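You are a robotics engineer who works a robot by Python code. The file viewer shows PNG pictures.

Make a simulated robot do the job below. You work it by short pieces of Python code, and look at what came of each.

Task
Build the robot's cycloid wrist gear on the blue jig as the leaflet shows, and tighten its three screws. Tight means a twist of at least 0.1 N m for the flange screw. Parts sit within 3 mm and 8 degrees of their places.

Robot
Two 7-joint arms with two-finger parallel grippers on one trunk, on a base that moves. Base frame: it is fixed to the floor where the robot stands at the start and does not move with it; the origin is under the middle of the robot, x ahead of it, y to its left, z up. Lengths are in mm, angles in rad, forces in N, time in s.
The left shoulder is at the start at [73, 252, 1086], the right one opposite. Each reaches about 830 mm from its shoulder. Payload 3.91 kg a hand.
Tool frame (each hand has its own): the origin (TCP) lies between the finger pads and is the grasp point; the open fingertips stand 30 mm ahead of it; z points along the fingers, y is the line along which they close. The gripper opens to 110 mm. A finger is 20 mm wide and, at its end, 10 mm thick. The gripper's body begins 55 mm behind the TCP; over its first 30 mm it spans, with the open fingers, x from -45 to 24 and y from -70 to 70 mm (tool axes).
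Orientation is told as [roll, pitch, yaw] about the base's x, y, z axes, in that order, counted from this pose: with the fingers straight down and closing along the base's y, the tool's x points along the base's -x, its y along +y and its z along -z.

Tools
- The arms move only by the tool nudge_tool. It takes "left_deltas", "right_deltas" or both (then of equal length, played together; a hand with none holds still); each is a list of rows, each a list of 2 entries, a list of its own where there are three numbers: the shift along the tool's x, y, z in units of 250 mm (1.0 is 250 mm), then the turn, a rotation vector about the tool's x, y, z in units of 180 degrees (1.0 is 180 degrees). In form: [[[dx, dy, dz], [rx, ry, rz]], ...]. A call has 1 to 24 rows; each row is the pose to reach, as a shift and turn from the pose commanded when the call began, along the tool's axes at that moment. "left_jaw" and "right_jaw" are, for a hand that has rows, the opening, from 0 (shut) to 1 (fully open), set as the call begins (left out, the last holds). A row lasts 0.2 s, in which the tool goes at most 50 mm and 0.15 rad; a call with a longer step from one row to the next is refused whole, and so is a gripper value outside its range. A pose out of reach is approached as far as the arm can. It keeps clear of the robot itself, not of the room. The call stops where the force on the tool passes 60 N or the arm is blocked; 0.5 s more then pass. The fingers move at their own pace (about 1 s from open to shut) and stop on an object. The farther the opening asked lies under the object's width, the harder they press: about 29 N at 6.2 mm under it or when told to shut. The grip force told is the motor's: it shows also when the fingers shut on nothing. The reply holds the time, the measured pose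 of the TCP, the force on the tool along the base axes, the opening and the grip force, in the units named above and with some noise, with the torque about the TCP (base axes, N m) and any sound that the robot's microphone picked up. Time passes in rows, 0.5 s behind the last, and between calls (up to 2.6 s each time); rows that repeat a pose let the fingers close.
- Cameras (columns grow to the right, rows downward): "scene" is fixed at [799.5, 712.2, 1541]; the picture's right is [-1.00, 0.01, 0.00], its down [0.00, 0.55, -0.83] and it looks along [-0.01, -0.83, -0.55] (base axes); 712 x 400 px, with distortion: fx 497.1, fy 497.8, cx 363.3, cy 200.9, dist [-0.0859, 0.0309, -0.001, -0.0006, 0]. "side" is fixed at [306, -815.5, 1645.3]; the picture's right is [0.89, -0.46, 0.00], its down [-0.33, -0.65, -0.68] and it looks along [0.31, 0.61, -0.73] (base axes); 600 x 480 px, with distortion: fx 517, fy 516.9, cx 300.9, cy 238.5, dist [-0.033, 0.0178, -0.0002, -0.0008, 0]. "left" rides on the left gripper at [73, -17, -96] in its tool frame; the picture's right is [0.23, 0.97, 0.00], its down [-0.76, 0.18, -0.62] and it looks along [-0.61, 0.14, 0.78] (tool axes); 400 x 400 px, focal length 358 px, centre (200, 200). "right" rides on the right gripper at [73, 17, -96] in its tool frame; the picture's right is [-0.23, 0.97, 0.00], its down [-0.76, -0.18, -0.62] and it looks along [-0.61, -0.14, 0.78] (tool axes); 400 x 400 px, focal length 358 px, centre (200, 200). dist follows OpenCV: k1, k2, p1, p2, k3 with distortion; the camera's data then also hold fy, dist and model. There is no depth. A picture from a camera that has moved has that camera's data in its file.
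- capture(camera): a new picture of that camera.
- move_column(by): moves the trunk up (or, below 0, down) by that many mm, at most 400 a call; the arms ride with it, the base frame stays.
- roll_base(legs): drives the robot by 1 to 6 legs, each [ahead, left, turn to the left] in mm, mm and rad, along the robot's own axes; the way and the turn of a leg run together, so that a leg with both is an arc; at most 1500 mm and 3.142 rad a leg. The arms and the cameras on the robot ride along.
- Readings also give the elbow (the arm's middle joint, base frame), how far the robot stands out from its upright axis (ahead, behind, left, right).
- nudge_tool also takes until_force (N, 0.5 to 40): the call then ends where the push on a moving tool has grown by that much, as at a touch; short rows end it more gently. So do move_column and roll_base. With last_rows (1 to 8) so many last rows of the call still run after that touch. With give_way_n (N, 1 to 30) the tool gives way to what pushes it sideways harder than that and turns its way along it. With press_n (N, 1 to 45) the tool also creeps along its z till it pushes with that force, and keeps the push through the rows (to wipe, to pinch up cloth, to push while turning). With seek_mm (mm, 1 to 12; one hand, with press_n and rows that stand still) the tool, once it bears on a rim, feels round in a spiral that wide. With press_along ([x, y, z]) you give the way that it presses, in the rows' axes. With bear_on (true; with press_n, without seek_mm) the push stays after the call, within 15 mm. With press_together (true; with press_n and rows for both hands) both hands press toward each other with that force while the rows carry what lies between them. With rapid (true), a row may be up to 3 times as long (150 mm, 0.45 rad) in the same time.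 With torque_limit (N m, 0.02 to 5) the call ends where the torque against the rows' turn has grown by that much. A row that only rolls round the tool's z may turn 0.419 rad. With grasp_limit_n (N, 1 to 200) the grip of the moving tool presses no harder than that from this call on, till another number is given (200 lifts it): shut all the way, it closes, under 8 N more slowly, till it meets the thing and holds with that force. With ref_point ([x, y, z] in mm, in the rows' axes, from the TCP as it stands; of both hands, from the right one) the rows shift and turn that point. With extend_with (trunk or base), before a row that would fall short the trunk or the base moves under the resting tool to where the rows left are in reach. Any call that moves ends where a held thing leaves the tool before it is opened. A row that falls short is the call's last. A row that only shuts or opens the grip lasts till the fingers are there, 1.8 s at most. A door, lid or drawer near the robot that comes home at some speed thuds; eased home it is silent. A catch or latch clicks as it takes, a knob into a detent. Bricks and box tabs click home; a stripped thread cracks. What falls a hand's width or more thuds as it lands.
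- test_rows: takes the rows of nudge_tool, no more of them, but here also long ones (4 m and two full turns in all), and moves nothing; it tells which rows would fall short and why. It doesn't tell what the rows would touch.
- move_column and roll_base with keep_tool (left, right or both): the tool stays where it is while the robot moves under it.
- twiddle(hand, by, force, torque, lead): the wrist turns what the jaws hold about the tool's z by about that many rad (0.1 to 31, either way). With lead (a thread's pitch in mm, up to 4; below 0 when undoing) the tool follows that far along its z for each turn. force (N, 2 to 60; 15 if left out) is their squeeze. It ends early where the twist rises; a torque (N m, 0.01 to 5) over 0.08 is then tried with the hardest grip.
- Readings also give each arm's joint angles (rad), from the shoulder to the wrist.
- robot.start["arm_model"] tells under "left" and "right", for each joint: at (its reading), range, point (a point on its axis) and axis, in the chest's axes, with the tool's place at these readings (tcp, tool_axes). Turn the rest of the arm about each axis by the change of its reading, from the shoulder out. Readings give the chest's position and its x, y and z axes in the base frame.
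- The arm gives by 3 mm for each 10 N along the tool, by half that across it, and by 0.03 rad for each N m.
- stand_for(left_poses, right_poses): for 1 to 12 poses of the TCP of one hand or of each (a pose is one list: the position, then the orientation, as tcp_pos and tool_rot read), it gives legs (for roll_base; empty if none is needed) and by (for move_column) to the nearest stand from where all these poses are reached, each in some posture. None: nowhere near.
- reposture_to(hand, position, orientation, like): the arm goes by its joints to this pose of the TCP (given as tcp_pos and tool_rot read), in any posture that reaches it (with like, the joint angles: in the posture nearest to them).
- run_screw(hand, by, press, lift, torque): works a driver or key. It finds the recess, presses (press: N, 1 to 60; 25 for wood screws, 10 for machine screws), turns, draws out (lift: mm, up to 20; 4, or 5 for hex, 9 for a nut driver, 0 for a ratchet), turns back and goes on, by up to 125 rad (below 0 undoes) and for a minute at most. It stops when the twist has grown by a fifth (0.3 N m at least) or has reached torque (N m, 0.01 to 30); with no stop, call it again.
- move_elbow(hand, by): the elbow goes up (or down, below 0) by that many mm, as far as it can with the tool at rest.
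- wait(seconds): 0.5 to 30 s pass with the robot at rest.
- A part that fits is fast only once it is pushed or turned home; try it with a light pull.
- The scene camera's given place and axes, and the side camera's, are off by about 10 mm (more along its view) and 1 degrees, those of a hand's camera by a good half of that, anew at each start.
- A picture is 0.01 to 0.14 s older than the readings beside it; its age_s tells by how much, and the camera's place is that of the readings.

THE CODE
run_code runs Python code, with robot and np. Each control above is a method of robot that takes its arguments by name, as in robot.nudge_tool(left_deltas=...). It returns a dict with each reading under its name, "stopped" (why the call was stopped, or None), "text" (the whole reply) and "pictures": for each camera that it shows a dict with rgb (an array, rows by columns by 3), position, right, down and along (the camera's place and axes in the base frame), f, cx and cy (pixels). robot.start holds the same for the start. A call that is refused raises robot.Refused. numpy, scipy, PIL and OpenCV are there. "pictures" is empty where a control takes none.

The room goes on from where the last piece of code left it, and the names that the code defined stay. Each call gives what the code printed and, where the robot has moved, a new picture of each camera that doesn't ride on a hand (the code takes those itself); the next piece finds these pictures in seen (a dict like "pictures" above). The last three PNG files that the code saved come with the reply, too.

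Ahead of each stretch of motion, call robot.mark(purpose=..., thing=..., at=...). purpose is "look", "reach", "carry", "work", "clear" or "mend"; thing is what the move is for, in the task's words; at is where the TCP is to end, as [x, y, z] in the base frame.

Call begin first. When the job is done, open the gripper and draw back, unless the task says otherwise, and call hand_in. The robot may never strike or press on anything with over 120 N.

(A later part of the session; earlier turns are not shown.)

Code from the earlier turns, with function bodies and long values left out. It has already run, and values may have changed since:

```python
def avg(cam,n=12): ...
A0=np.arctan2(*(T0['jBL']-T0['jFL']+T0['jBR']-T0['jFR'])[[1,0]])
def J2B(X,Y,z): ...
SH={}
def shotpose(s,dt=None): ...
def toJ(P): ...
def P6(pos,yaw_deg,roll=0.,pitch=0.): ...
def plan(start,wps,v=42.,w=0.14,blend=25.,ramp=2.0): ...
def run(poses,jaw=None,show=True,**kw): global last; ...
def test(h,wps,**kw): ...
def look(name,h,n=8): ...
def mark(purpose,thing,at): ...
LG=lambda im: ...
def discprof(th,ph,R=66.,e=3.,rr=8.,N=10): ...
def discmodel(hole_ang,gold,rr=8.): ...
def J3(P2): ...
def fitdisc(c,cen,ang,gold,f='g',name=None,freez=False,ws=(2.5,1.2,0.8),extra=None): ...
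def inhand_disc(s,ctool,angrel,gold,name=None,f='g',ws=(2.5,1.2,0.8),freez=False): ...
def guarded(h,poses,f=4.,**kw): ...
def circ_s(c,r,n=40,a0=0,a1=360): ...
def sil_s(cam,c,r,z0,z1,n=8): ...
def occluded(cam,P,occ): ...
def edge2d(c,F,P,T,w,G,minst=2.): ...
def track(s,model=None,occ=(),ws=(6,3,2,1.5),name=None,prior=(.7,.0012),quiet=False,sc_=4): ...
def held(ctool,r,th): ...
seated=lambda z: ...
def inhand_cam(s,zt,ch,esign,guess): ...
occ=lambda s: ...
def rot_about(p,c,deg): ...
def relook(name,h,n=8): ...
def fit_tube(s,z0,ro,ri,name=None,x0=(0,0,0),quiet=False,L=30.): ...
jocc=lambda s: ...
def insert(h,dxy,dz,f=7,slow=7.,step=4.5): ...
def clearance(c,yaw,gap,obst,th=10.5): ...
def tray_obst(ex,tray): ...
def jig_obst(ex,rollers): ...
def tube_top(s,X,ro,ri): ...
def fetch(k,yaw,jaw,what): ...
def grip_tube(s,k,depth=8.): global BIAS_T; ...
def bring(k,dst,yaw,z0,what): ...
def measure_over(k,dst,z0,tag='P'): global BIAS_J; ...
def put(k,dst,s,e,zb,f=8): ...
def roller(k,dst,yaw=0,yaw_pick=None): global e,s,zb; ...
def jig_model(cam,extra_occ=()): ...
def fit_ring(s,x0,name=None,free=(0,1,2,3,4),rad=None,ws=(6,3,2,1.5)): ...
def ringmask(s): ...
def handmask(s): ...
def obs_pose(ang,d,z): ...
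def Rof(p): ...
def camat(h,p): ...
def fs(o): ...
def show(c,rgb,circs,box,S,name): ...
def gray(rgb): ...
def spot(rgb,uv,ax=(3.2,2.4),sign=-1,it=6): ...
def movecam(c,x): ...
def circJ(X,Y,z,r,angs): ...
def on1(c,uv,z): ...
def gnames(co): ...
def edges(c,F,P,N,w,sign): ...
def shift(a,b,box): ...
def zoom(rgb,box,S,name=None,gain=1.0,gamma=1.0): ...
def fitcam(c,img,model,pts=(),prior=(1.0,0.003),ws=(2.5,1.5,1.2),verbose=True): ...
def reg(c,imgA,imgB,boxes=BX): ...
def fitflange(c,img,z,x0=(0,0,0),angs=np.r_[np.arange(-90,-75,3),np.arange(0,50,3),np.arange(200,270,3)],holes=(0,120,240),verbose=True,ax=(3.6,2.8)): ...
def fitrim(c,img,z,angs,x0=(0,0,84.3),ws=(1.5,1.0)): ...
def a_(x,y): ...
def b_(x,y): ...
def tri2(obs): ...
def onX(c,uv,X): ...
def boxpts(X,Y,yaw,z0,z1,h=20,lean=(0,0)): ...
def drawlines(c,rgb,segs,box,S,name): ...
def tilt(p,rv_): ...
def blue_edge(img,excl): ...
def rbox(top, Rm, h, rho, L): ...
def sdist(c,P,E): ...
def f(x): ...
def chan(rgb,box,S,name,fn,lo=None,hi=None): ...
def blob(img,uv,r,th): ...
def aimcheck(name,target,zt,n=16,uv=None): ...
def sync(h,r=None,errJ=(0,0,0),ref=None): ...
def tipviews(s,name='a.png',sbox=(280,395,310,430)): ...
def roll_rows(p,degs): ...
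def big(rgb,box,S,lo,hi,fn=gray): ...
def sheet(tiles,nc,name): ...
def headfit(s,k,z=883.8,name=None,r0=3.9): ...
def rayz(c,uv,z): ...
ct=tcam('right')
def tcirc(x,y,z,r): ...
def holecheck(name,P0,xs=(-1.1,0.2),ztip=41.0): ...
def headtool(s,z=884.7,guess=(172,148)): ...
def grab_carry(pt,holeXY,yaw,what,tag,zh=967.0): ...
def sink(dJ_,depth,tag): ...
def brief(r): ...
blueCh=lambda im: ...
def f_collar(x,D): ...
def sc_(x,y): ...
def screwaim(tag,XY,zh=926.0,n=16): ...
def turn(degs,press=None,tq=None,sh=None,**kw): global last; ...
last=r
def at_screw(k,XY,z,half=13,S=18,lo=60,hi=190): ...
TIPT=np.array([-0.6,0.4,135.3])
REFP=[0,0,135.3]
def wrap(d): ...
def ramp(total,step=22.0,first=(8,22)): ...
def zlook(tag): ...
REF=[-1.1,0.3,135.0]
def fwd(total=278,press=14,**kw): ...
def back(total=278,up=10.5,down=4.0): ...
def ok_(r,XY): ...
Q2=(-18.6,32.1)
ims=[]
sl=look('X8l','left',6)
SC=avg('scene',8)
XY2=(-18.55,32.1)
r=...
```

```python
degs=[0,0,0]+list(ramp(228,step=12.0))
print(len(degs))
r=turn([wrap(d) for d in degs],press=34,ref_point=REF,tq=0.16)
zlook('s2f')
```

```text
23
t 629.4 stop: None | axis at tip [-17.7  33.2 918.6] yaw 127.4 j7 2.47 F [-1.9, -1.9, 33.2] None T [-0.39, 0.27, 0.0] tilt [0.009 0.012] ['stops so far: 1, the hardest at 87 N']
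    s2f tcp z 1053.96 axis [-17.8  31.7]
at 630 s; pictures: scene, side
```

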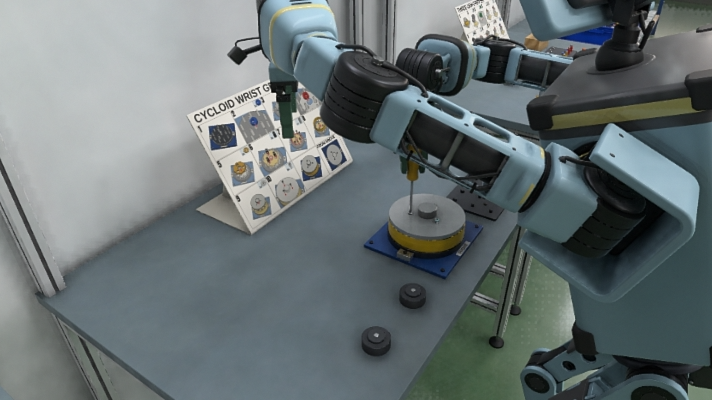

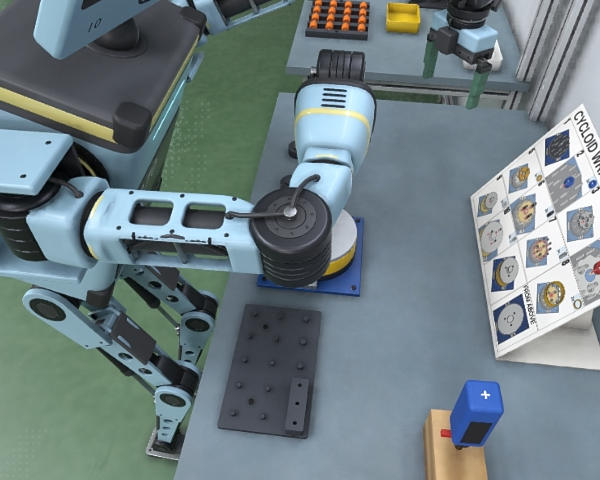

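```python
s=look('s2g','right',12); sl=look('s2gl','left',12); SC=avg('scene',12)
sheet([zoom(s['rgb'],(150,20,220,90),9,gain=1.2),zoom(sl['rgb'],(110,200,220,310),6,gain=1.2),zoom(SC['rgb'],(395,175,463,238),9,gain=1.3)],3,'c.png')
```

```text
at 630 s; pictures: c.png
```

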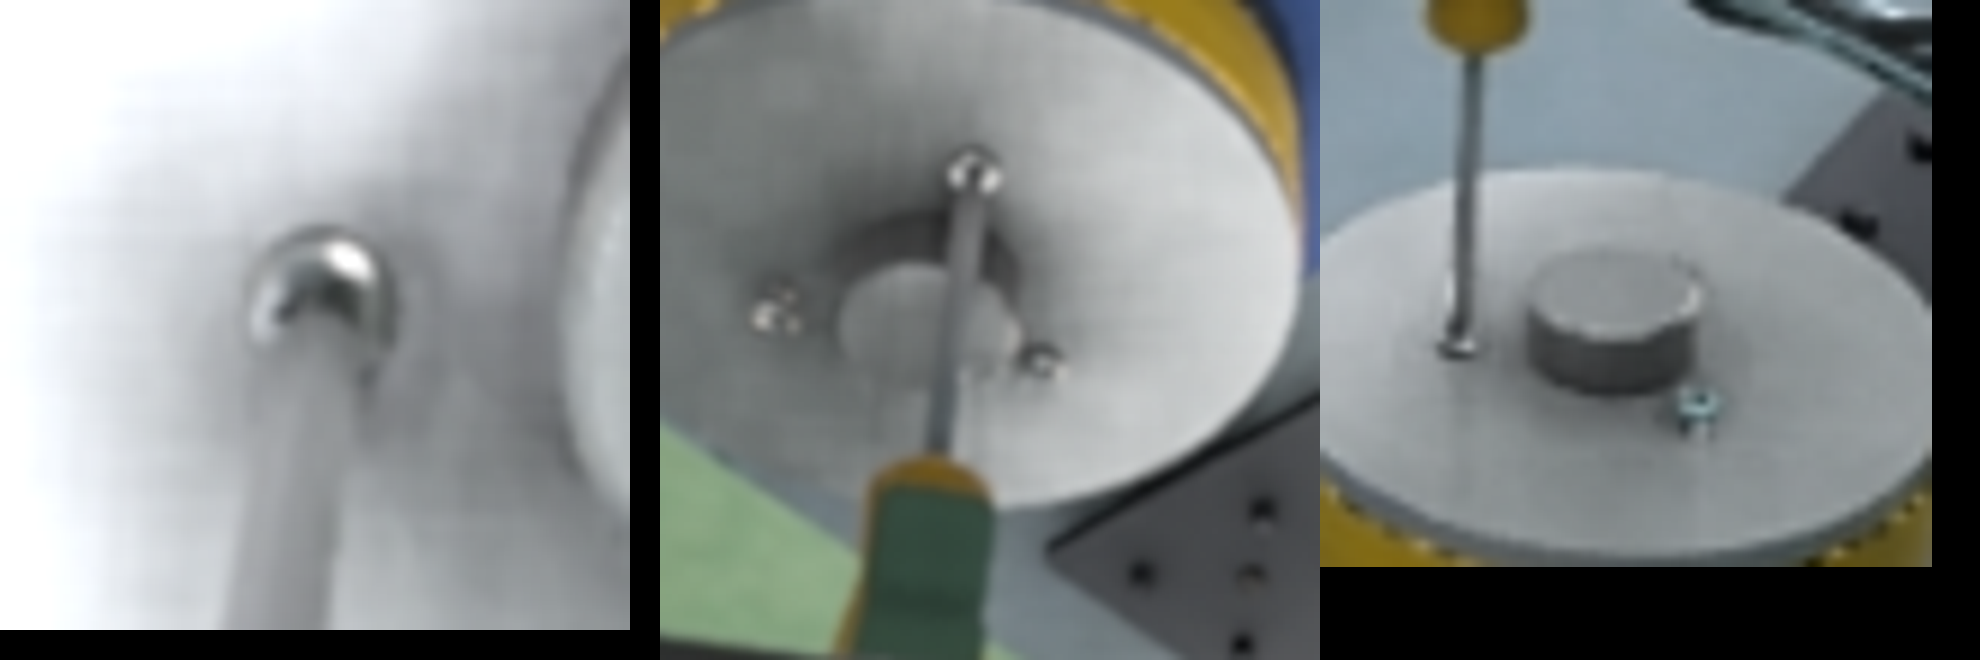

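```python
def back2(pre,total=273,clear=4.5,down=4.0):
    up=pre+clear; rr=ramp(total-10)
    degs=[0,-5]+list(-5-rr)+[-total]; dz=[-pre,-up]+[-up]*len(rr)+[-up+down]
    return turn([wrap(d) for d in degs],sh=[[0,0,z] for z in dz],ref_point=REF)
r=back2(12.0)
zlook('s2h')
```

```text
t 633.1 stop: None | axis at tip [-18.1  32.  918.6] yaw 40.2 j7 -2.286 F [0.4, -1.6, 5.7] None T [-0.25, 0.04, -0.04] tilt [0.006 0.007] ['stops so far: 1, the hardest at 87 N']
    s2h tcp z 1053.67 axis [-17.6  31. ]
at 633 s; pictures: scene, side
```

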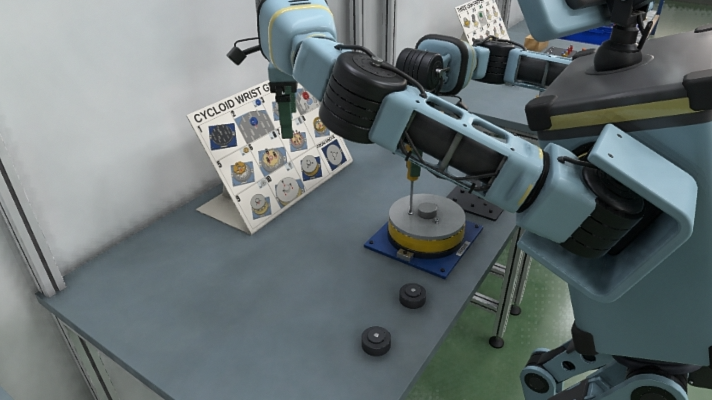

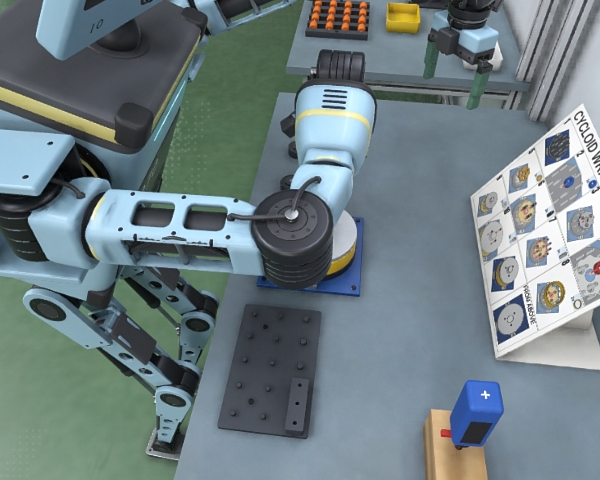

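```python
degs=[0,0]+list(ramp(262,step=12.5))
print(len(degs))
r=turn([wrap(d) for d in degs],press=34,ref_point=REF,tq=0.16)
zlook('s2i')
```

```text
24
t 637.5 stop: stopped in row 14 (right hand): the torque grew by the amount asked; the commanded pose is now the measured one | axis at tip [-21.1  32.2 918.3] yaw -81.1 j7 -0.173 F [-1.7, -0.4, 1.3] None T [0.07, 0.14, 0.01] tilt [0.014 0.002] ['stops so far: 1, the hardest at 87 N', 'stopped in row 14 (right hand): the torque grew by the amount asked; the commanded pose is now the measured one']
    s2i tcp z 1053.94 axis [-19.8  31.7]
at 638 s; pictures: scene, side
```

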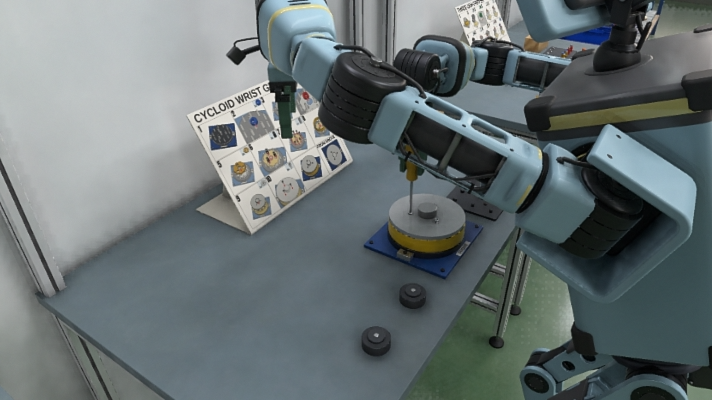

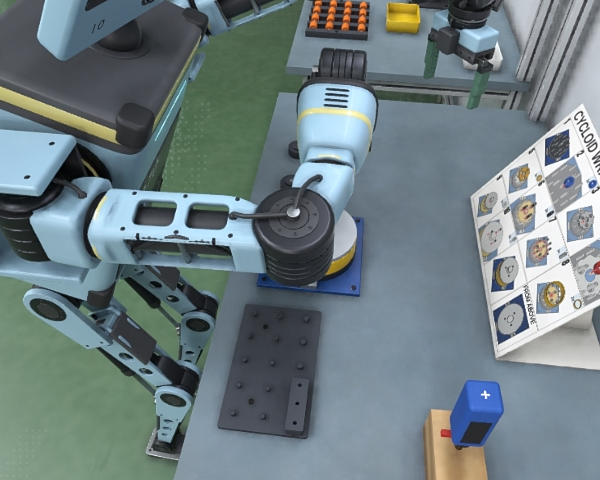

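```python
r=turn([0,0,0,0,2,4,6,8,10,12,12,12,12],press=38,ref_point=REF,tq=0.22)
print(r['text'])
zlook('s2j')
```

```text
t 639.4 stop: stopped in row 7 (right hand): the torque grew by the amount asked; the commanded pose is now the measured one | axis at tip [-20.9  33.  918.7] yaw -84.2 j7 -0.115 F [0.1, 0.8, 2.6] None T [0.08, 0.11, -0.02] tilt [0.014 0.009] ['stops so far: 1, the hardest at 87 N', 'stopped in row 7 (right hand): the torque grew by the amount asked; the commanded pose is now the measured one']
time_s: 639.4
left_tcp_pos: [936.9, -182.1, 1170.4]
left_tool_rot: [0.003, -0.001, -3.081]
left_force: [0.6, -0.7, 0.5]
left_wrist_torque: [0.0, 0.02, 0.01]
left_finger_gap: 109.3
left_gripper_force: 0.0
left_joint angles: [2.337, 0.339, -1.747, 0.941, -1.25, 1.744, 1.241]
left_elbow: [795.5, 83.4, 1297.3]
right_tcp_pos: [692.7, -195.8, 1054.0]
right_tool_rot: [0.008, -0.015, -2.053]
right_force: [0.1, 0.8, 2.6]
right_wrist_torque: [0.08, 0.11, -0.02]
right_finger_gap: 26.7
right_gripper_force: 28.7
right_joint angles: [1.95, 0.103, -1.379, 1.662, -1.567, 1.777, -0.115]
right_elbow: [500.7, -424.8, 1183.2]
right joints allow a turn about the tool's z of: [3.142, -2.793]
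trunk travel left (down, up): [-441.0, 73.0]
robot x, y, heading: [316.6, -0.9, -0.579]
stands out: [690.0, 280.0, 408.0, 321.0]
chest position: [345.5, -18.5, 1188.9]
chest axes: [[0.7747, -0.5094, -0.3746], [0.5495, 0.8355, 0.0], [0.313, -0.2059, 0.9272]]
stops so far: 1, the hardest at 87 N
stopped in row 7 (right hand): the torque grew by the amount asked; the commanded pose is now the measured one
    s2j tcp z 1054.00 axis [-19.8  31.9]
at 639 s; pictures: scene, side
```

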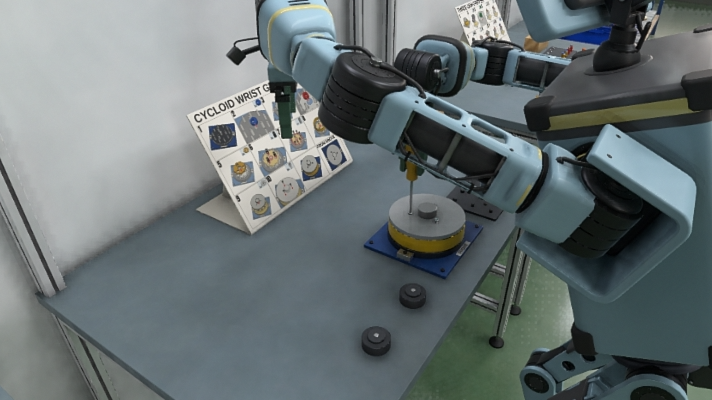

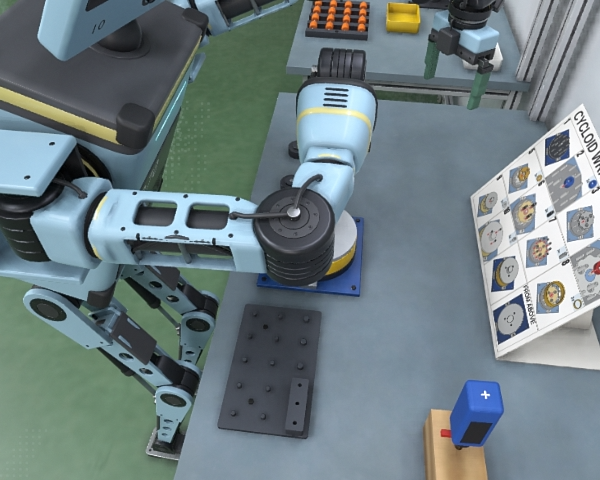

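```python
XY3=(-18.2,-32.8)
p=sync('right',ref=A0+np.radians(-84))
print(toJ(p[:3]),np.degrees(p[5]-A0))
pg=P6(J2B(XY3[0],XY3[1],1067.),40.)
Rg=Rof(pg); off=Rg@np.array([TIPT[0],TIPT[1],0]); pg[:3]-=off
w1=p.copy(); w1[2]=1066; 
w2=P6(J2B(-24,28,1084.),-65.)
w3=P6(J2B(-22,-30,1084.),30.)
w4=pg.copy(); w4[2]=1078
pp=plan(p,[w1,w2,w3,w4,pg],v=25,w=0.14,blend=8)
print(len(pp)); print(np.array([np.r_[toJ(q[:3]+Rof(q)@np.array(TIPT)),np.degrees(q[5]-A0)] for q in pp]).round(1))
print(test('right',[w1,w2,w3,w4,pg]))
```

```text
[ -22.858   31.707 1054.   ] -84.23203483368356
18
[[-20.6  33.2 928.4 -83.2]
 [-21.7  31.8 937.5 -76.9]
 [-22.9  29.5 944.2 -69.1]
 [-23.4  25.9 947.5 -61.2]
 [-23.5  21.6 948.7 -53.4]
 [-23.4  16.8 948.7 -45.5]
 [-23.4  12.  948.7 -37.7]
 [-23.3   7.3 948.7 -29.8]
 [-23.2   2.5 948.7 -22. ]
 [-23.2  -2.4 948.7 -14.2]
 [-23.1  -7.2 948.7  -6.3]
 [-23.  -12.  948.7   1.5]
 [-22.9 -16.9 948.7   9.4]
 [-22.8 -21.7 948.7  17.2]
 [-22.5 -26.4 948.3  25. ]
 [-21.2 -30.4 946.7  32.9]
 [-18.6 -32.5 941.3  39.2]
 [-18.2 -32.8 931.7  40. ]]
test: 18 every row is in reach
None
at 639 s; pictures: scene, side
```

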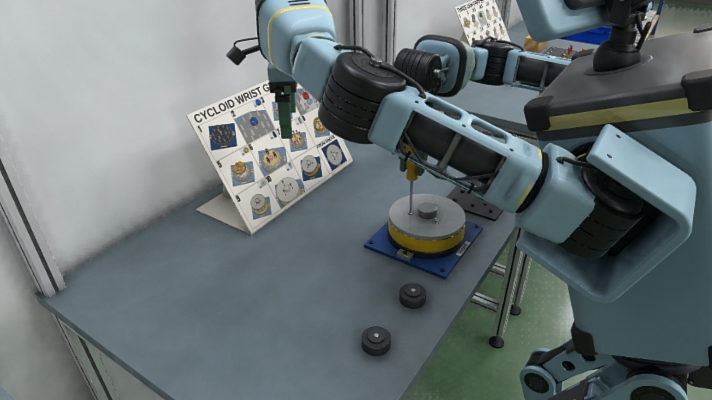

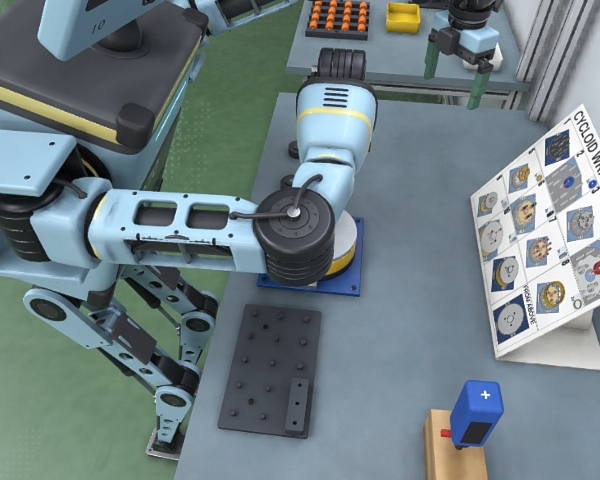

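```python
mark('reach','screw 3 with the hand driver',pg)
first=p.copy(); first[2]+=4
r=run({'right':np.vstack([first,pp,pp[-1:]])})
s,c,t,R=screwaim('s3a',XY3)
```

```text
t=643.6 n=20 stopped=None ["right joints allow a turn about the tool's z of: [5.585, -0.873]", 'stops so far: 1, the hardest at 87 N']
  right J [ -17.7  -32.8 1066.1] yaw 40.2 err [ 0.3  0.  -0.9] [0. 0. 3.] F [0.6, 0.3, -0.4] T [0.01, -0.01, 0.01] gap 26.7 gf 29.1
tcp [ -17.594  -32.912 1066.457] tip [-18.181 -32.628 931.157] z axis [0.001 0.001]
at 644 s; pictures: scene, side, a.png, c.png
```

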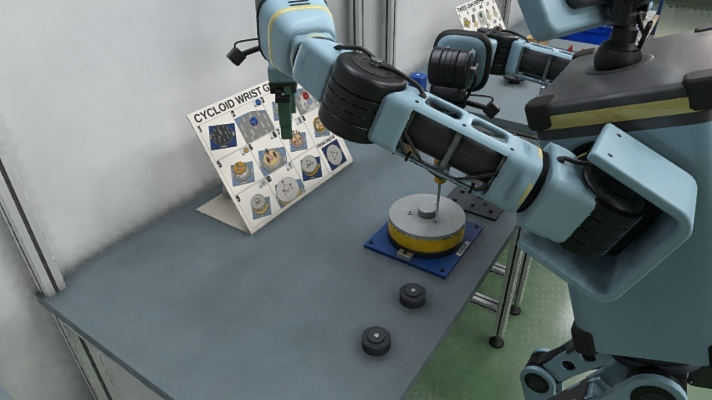

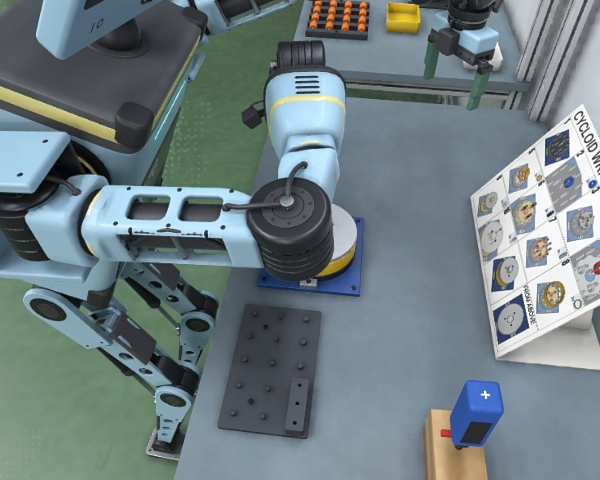

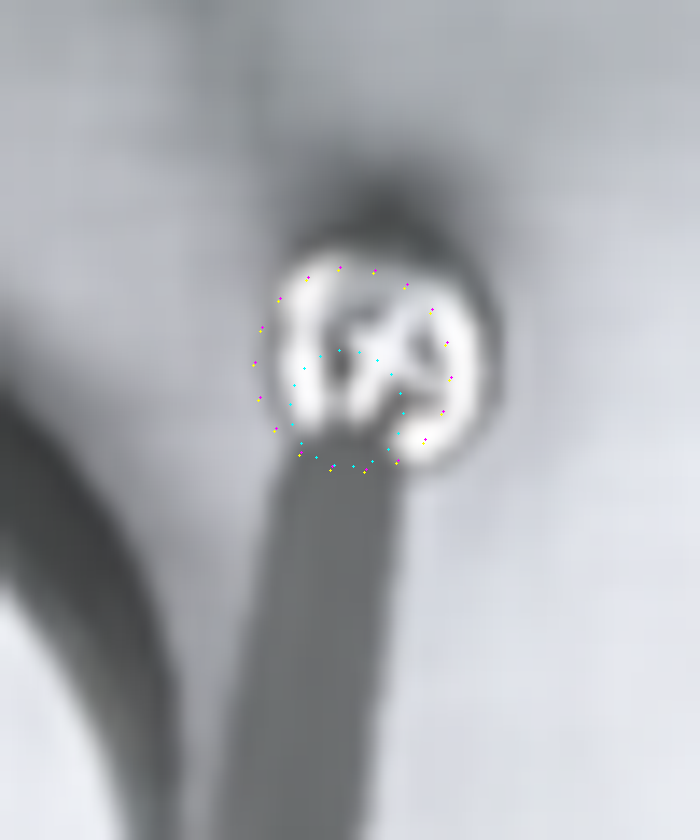

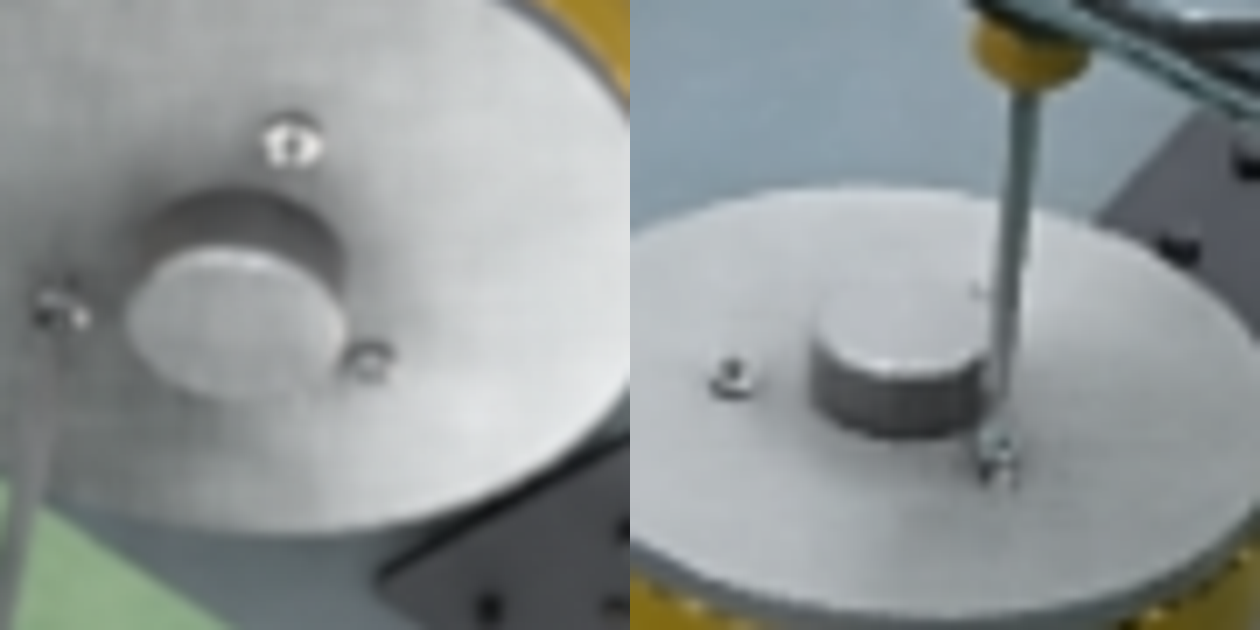

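```python
h_now=rayz(ct,(160+385/14-0.5,26+355/14-0.5),1066.46-926.0)
h_eng=rayz(ct,(184.7,55.5),133.0)
print(h_now,h_eng,h_now-h_eng)
for zz in (139,142): print(rayz(ct,(160+385/14-0.5,26+355/14-0.5),zz)-h_eng)
P=t+R@h_now; print(toJ(P))
print(toJ(rayz(c,(160+385/14-0.5,26+355/14-0.5),926.0)))
```

```text
[ -0.172   2.056 140.46 ] [ -0.443   0.816 133.   ] [0.271 1.24  7.46 ]
[0.679 1.395 6.   ]
[-0.158  1.076  9.   ]
[-19.166 -34.021 925.995]
[-19.166 -34.022 926.   ]
at 644 s; pictures: none, as the robot has not moved
```

```python
mark('work','screw 3: run down and tighten with the hand driver',J2B(XY3[0],XY3[1],1054))
r=turn([0,0],sh=[[0.2,1.1,1.0],[0.2,1.1,2.5]])
r=turn([0]*4,press=14)
s=zlook('s3b')
sl=look('s3bl','left',8); SC=avg('scene',8)
sheet([zoom(s['rgb'],(150,20,220,90),9,gain=1.0),zoom(sl['rgb'],(100,200,210,310),6,gain=1.2),zoom(SC['rgb'],(400,175,468,238),9,gain=1.3)],3,'c.png')
```

```text
t 644.3 stop: None | axis at tip [-18.5 -32.  928.4] yaw 39.9 j7 -2.08 F [0.4, -0.3, 0.1] None T [0.0, -0.01, -0.02] tilt [0.001 0.003] ['stops so far: 1, the hardest at 87 N']
t 645.4 stop: None | axis at tip [-18.8 -32.7 924.5] yaw 39.9 j7 -2.082 F [-2.7, -0.8, 15.5] [-0.95, -0.2, 9.99] T [-0.08, 0.15, 0.04] tilt [0.004 0.003] ['stops so far: 1, the hardest at 87 N']
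    s3b tcp z 1059.50 axis [-18.4 -33.3]
at 645 s; pictures: scene, side, c.png
```

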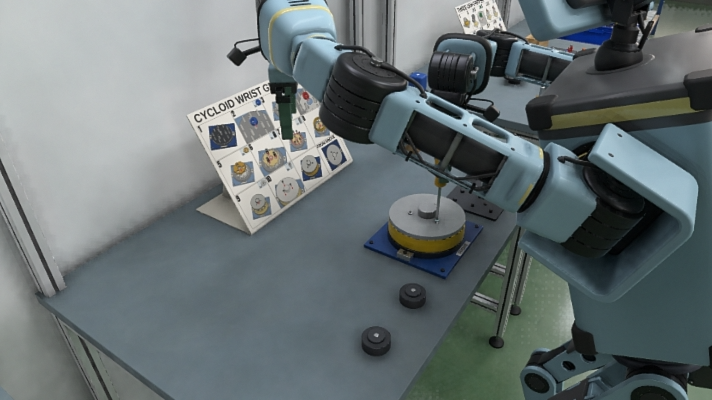

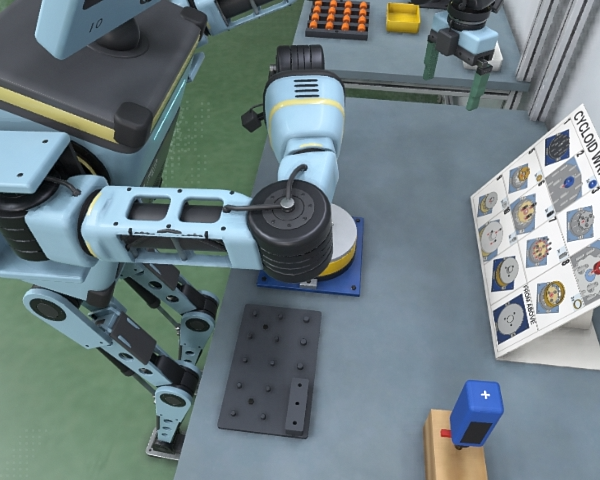

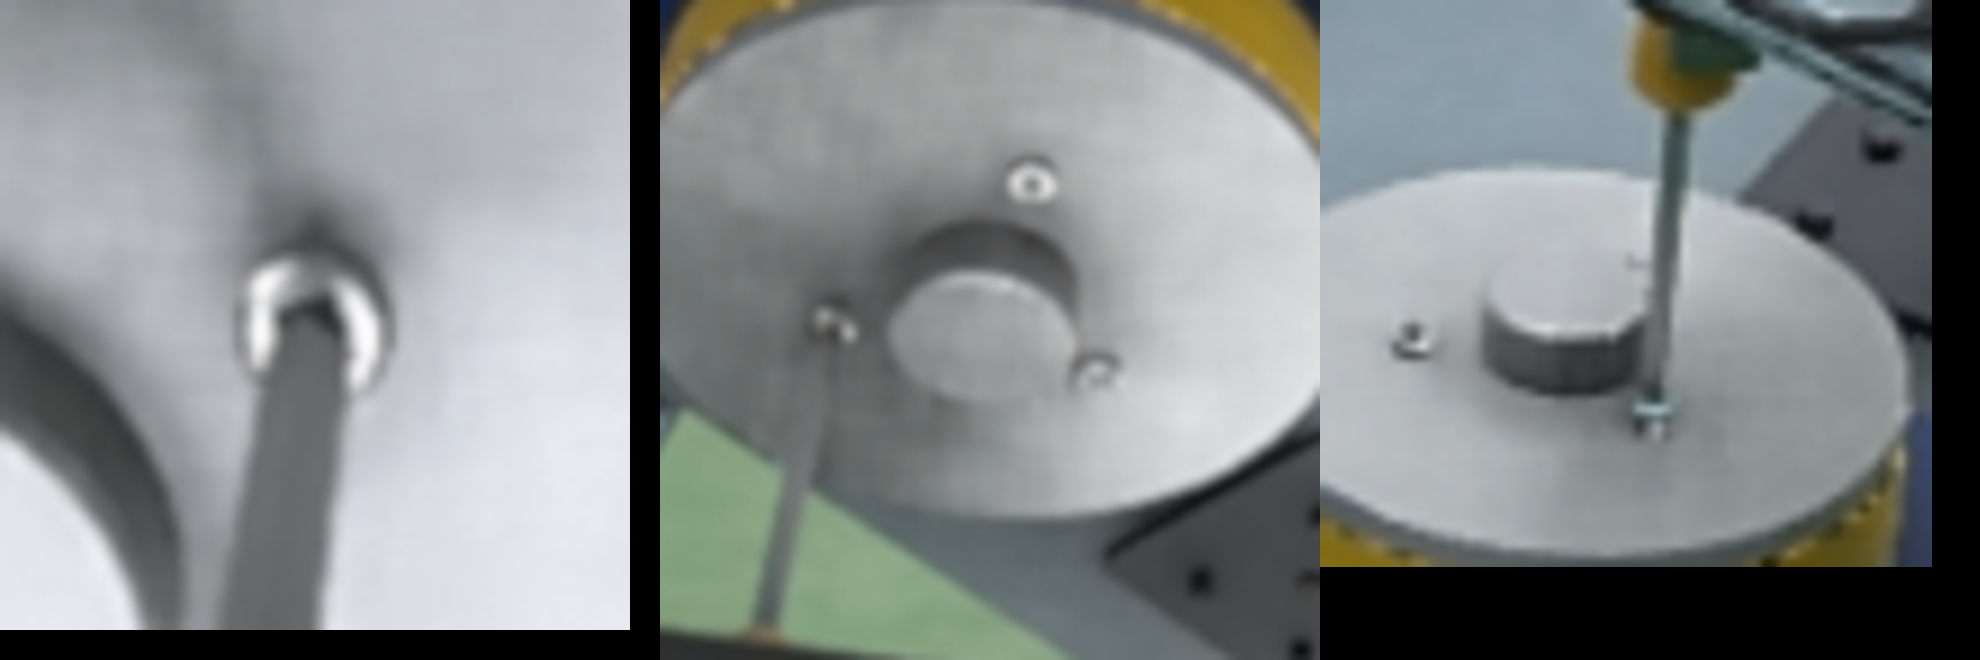

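```python
r=fwd(268,tq=0.16); zlook('s3c')
if ok_(r,XY3):
    r=back(278); 
    if ok_(r,XY3):
        r=fwd(278,tq=0.16); s=zlook('s3d')
```

```text
t 649.7 stop: None | axis at tip [-18.4 -30.5 923.3] yaw 132.1 j7 2.564 F [-0.8, -1.1, 13.9] None T [-0.04, 0.11, -0.01] tilt [-0.002  0.002] ['stops so far: 1, the hardest at 87 N']
    s3c tcp z 1058.49 axis [-17.8 -31.4]
t 653.5 stop: None | axis at tip [-16.2 -32.4 923.9] yaw 50.1 j7 -2.251 F [0.6, -0.3, 0.7] None T [-0.02, -0.02, 0.02] tilt [-0.002  0.003] ['stops so far: 1, the hardest at 87 N']
t 657.9 stop: None | axis at tip [-18.5 -30.9 923.7] yaw 131.8 j7 2.58 F [0.2, -0.5, 13.4] None T [-0.12, -0.02, 0.0] tilt [0.004 0.009] ['stops so far: 1, the hardest at 87 N']
    s3d tcp z 1058.36 axis [-18.1 -31.9]
at 658 s; pictures: scene, side
```

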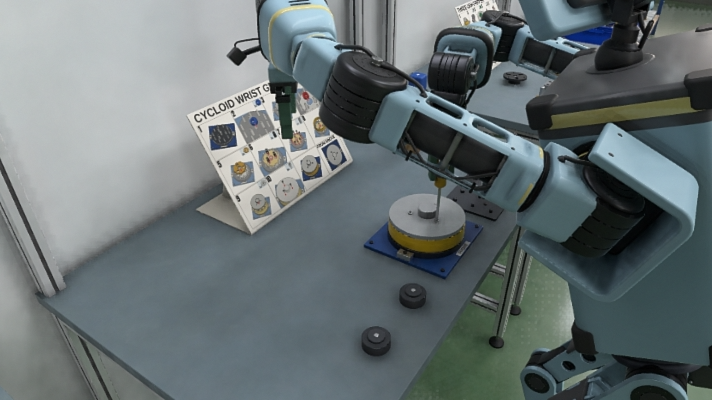

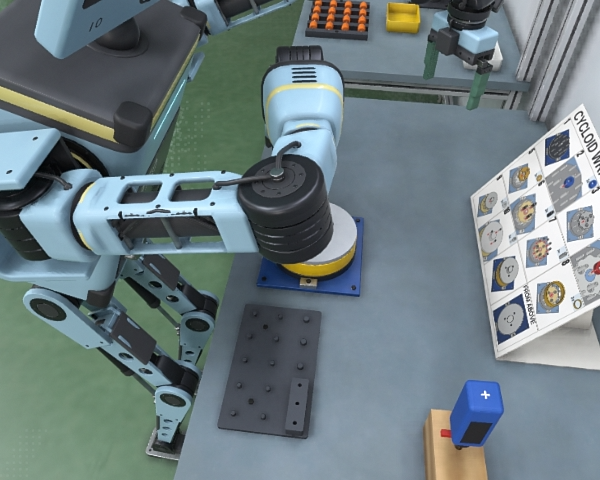

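```python
s=look('s3e','right',12); sl=look('s3el','left',8); SC=avg('scene',12)
print(shotpose(s)[0][2]); brief(last)
sheet([zoom(SH['s3c']['rgb'],(150,20,220,90),9,gain=1.0),zoom(s['rgb'],(150,20,220,90),9,gain=1.0),zoom(SC['rgb'],(400,175,468,238),9,gain=1.3)],3,'c.png')
```

```text
1058.3616303905264
time_s: 657.9
right_tcp_pos: [637.3, -163.9, 1059.0]
right_tool_rot: [-0.004, 0.009, 1.718]
right_force: [0.2, -0.5, 13.4]
right_wrist_torque: [-0.12, -0.02, 0.0]
right_finger_gap: 26.7
right_gripper_force: 29.1
right_joint angles: [2.135, 0.141, -1.548, 1.88, -1.389, 1.566, 2.58]
right joints allow a turn about the tool's z of: [0.873, -5.585]
stops so far: 1, the hardest at 87 N
at 658 s; pictures: c.png
```

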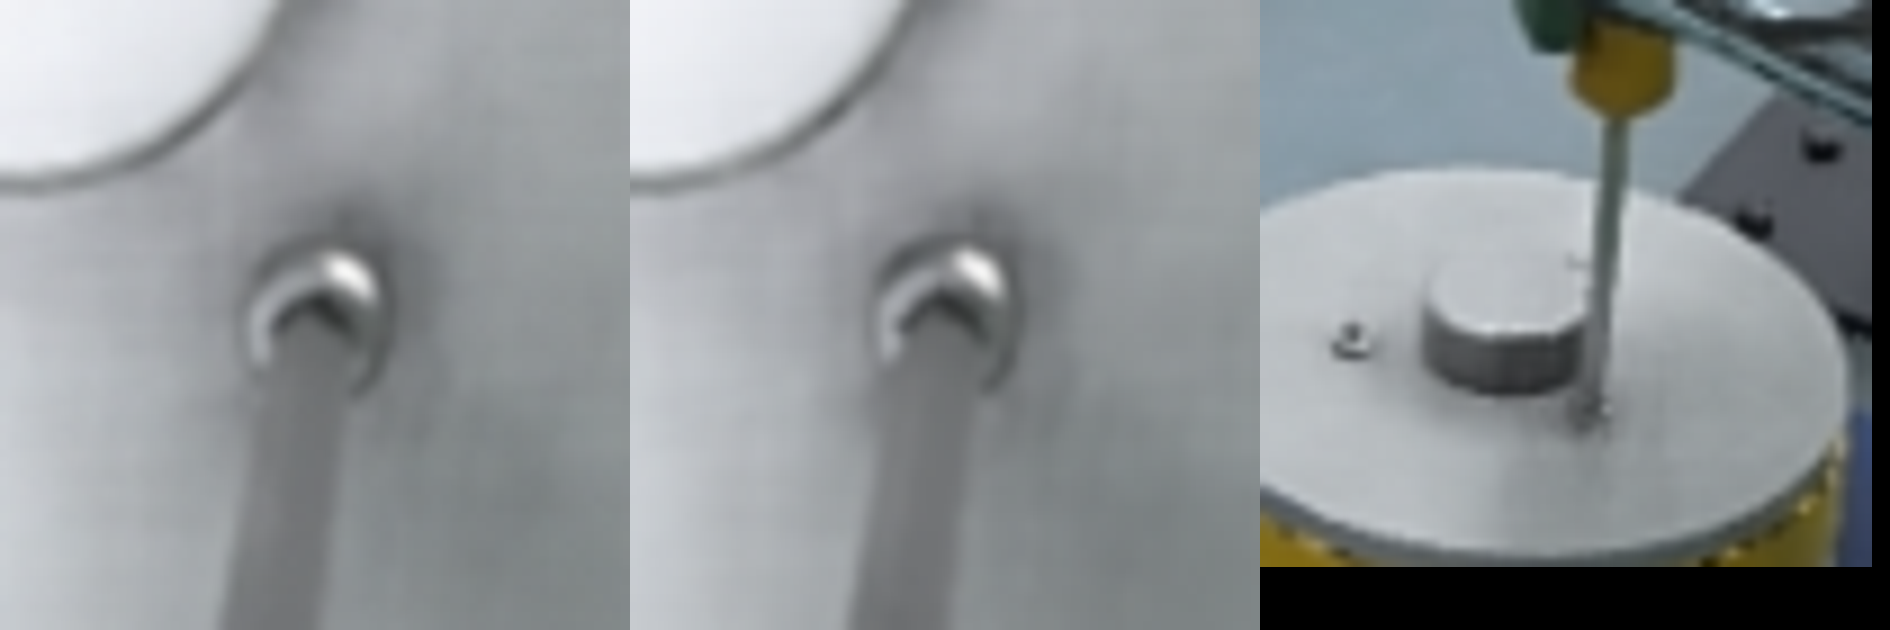

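```python
for k in range(2):
    r=back(278)
    if not ok_(r,XY3): break
    r=fwd(278,tq=0.16); s=zlook('s3f%d'%k)
    if not ok_(r,XY3): break
```

```text
t 661.8 stop: None | axis at tip [-18.7 -32.9 923.5] yaw 50.0 j7 -2.25 F [-0.5, -0.8, -1.4] None T [-0.01, -0.03, 0.03] tilt [0.005 0.003] ['stops so far: 1, the hardest at 87 N']
t 666.2 stop: None | axis at tip [-17.9 -30.5 921.2] yaw 131.9 j7 2.581 F [-0.5, -1.7, 14.2] None T [-0.12, 0.08, 0.04] tilt [0.006 0.007] ['stops so far: 1, the hardest at 87 N']
    s3f0 tcp z 1056.28 axis [-17.4 -31.8]
t 670.0 stop: None | axis at tip [-18.1 -33.5 922.5] yaw 50.2 j7 -2.25 F [0.4, -0.3, -0.6] None T [0.0, 0.0, -0.01] tilt [0.001 0.007] ['stops so far: 1, the hardest at 87 N']
t 674.6 stop: None | axis at tip [-18.5 -31.7 920.7] yaw 132.2 j7 2.578 F [-1.2, -0.8, 13.0] None T [-0.1, 0.13, 0.03] tilt [ 0.004 -0.   ] ['stops so far: 1, the hardest at 87 N']
    s3f1 tcp z 1055.98 axis [-17.8 -32.7]
at 675 s; pictures: scene, side
```

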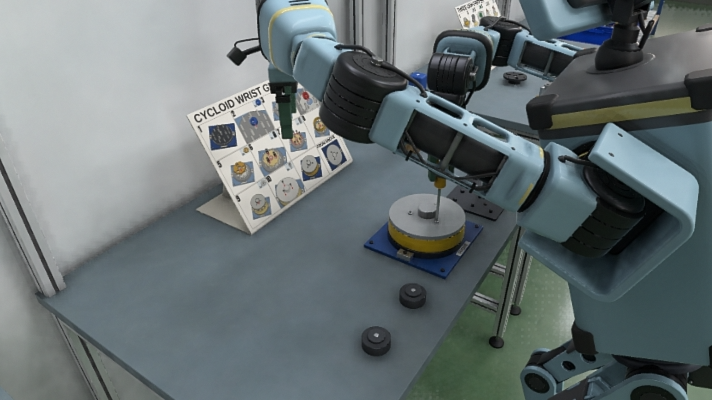

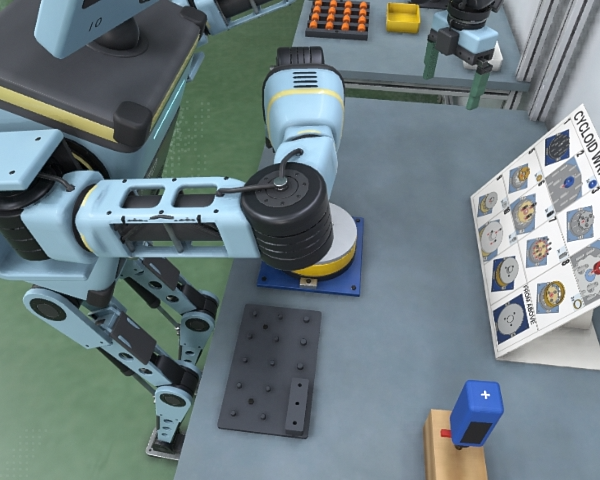

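```python
for k in range(2):
    r=back(278)
    if not ok_(r,XY3): break
    r=fwd(278,tq=0.16); s=zlook('s3g%d'%k)
    if not ok_(r,XY3) or shotpose(s)[0][2]<1055.2: break
```

```text
t 678.4 stop: None | axis at tip [-17.6 -33.7 922.7] yaw 50.0 j7 -2.243 F [0.4, 0.5, -0.8] None T [0.01, -0.02, 0.0] tilt [0.    0.005] ['stops so far: 1, the hardest at 87 N']
t 682.9 stop: None | axis at tip [-19.5 -31.  919.8] yaw 131.9 j7 2.59 F [0.0, -1.0, 13.1] None T [-0.13, 0.09, 0.05] tilt [0.001 0.011] ['stops so far: 1, the hardest at 87 N']
    s3g0 tcp z 1054.67 axis [-18.9 -31.6]
at 683 s; pictures: scene, side
```

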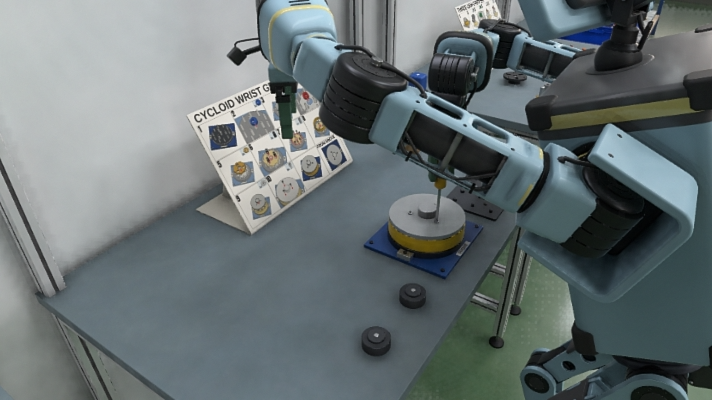

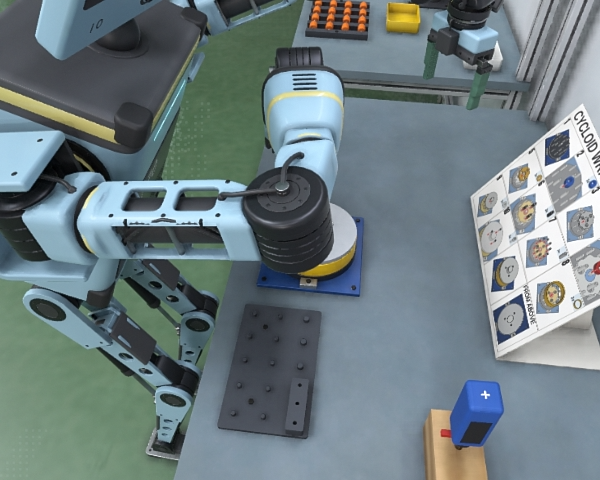

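```python
r=back(278)
if ok_(r,XY3):
    r=turn([0,0,4,12,24,36,45],press=14,ref_point=REF,tq=0.16)
    if ok_(r,XY3):
        degs=[0,0]+list(ramp(232,step=12.0))
        r=turn([wrap(d) for d in degs],press=34,ref_point=REF,tq=0.16)
        zlook('s3h')
```

```text
t 686.6 stop: None | axis at tip [-18.5 -33.9 922.4] yaw 50.0 j7 -2.248 F [0.4, -0.2, -0.2] None T [-0.02, -0.01, 0.0] tilt [0.001 0.006] ['stops so far: 1, the hardest at 87 N']
t 688.4 stop: None | axis at tip [-19.7 -32.3 919.7] yaw 5.2 j7 -1.466 F [-0.5, -0.8, 14.6] None T [-0.1, 0.09, -0.01] tilt [-0.001  0.007] ['stops so far: 1, the hardest at 87 N']
t 693.5 stop: None | axis at tip [-19.  -31.7 920.2] yaw 133.2 j7 2.571 F [-1.3, -0.9, 34.4] None T [-0.24, 0.22, -0.05] tilt [0.003 0.007] ['stops so far: 1, the hardest at 87 N']
    s3h tcp z 1054.85 axis [-18.5 -31.9]
at 694 s; pictures: scene, side
```

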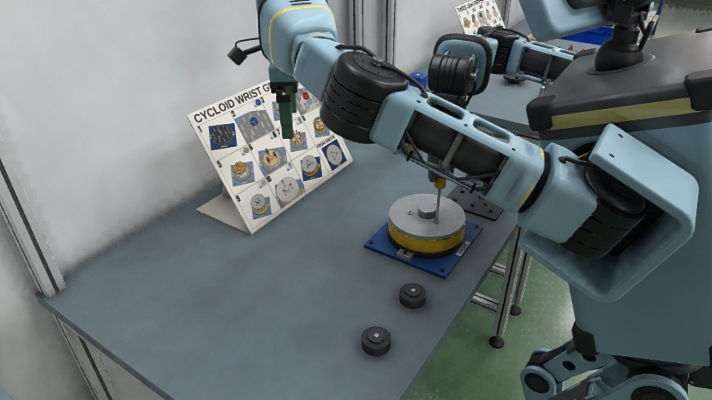

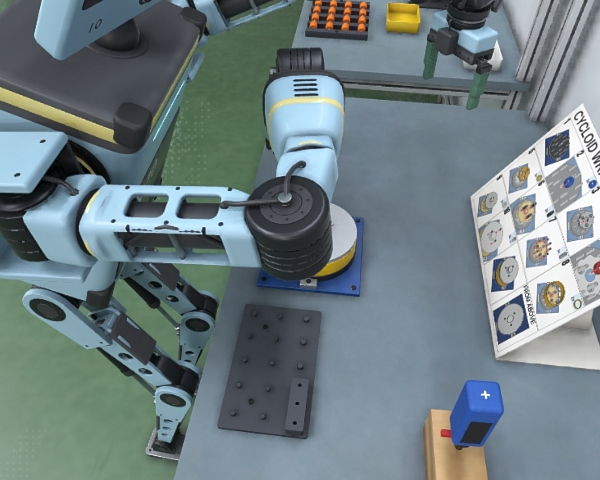

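```python
r=back2(14.0,total=277)
zlook('s3i')
if ok_(r,XY3):
    r=turn([0,0,4,12,22],press=14,ref_point=REF,tq=0.16)
    if ok_(r,XY3):
        degs=[0,0]+list(ramp(252,step=12.0))
        r=turn([wrap(d) for d in degs],press=34,ref_point=REF,tq=0.16)
        zlook('s3j')
```

```text
t 697.3 stop: None | axis at tip [-18.9 -32.8 919.5] yaw 50.0 j7 -2.248 F [-0.2, -0.3, 1.8] None T [0.02, -0.09, -0.01] tilt [-0.003  0.008] ['stops so far: 1, the hardest at 87 N']
    s3i tcp z 1054.62 axis [-17.9 -33.8]
t 698.7 stop: None | axis at tip [-18.  -33.4 919.3] yaw 27.9 j7 -1.866 F [0.7, -0.2, 14.9] None T [-0.03, -0.1, 0.03] tilt [0.001 0.006] ['stops so far: 1, the hardest at 87 N']
t 704.2 stop: None | axis at tip [-18.6 -30.2 919.4] yaw 136.0 j7 2.517 F [-1.0, -1.8, 30.8] None T [-0.17, 0.11, -0.01] tilt [-0.002  0.01 ] ['stops so far: 1, the hardest at 87 N']
    s3j tcp z 1055.09 axis [-18.4 -31.3]
at 704 s; pictures: scene, side
```

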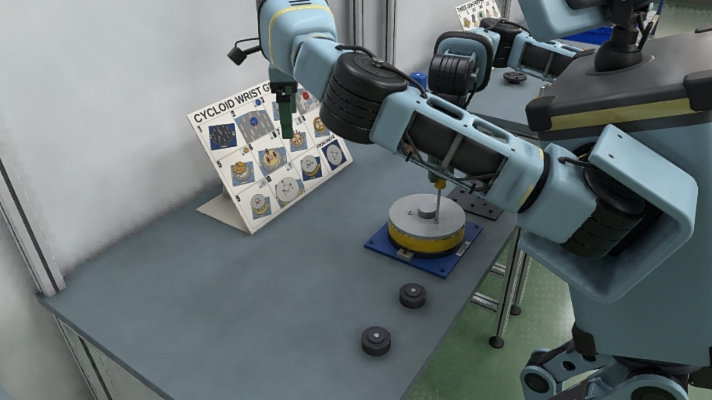

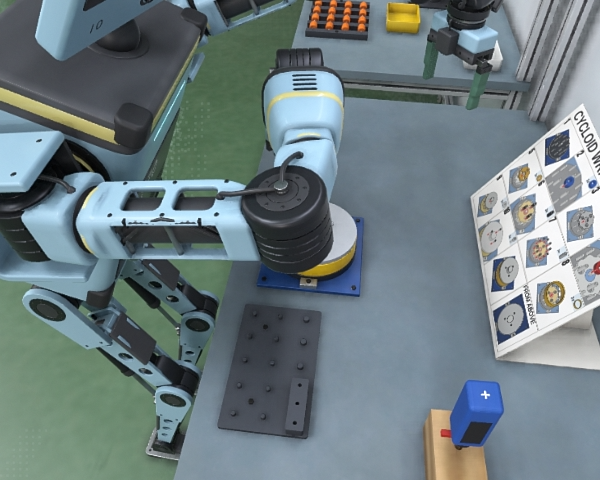

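```python
s=look('s3k','right',16); sl=look('s3kl','left',12); SC=avg('scene',16)
names=['s3c','s3d','s3f0','s3f1','s3g0','s3h','s3i','s3k']
sheet([zoom(SH[n]['rgb'],(160,30,210,80),9,gain=1.0) for n in names],4,'a.png')
sheet([zoom(sl['rgb'],(100,200,210,310),8,gain=1.2),zoom(SC['rgb'],(400,175,468,238),13,gain=1.3)],2,'c.png')
brief(last)
```

```text
time_s: 704.2
right_tcp_pos: [637.4, -164.7, 1054.7]
right_tool_rot: [-0.008, 0.006, 1.79]
right_force: [-1.0, -1.8, 30.8]
right_wrist_torque: [-0.17, 0.11, -0.01]
right_finger_gap: 26.7
right_gripper_force: 29.0
right_joint angles: [2.093, 0.143, -1.511, 1.883, -1.424, 1.604, 2.517]
right joints allow a turn about the tool's z of: [0.524, -5.411]
stops so far: 1, the hardest at 87 N
at 704 s; pictures: a.png, c.png
```

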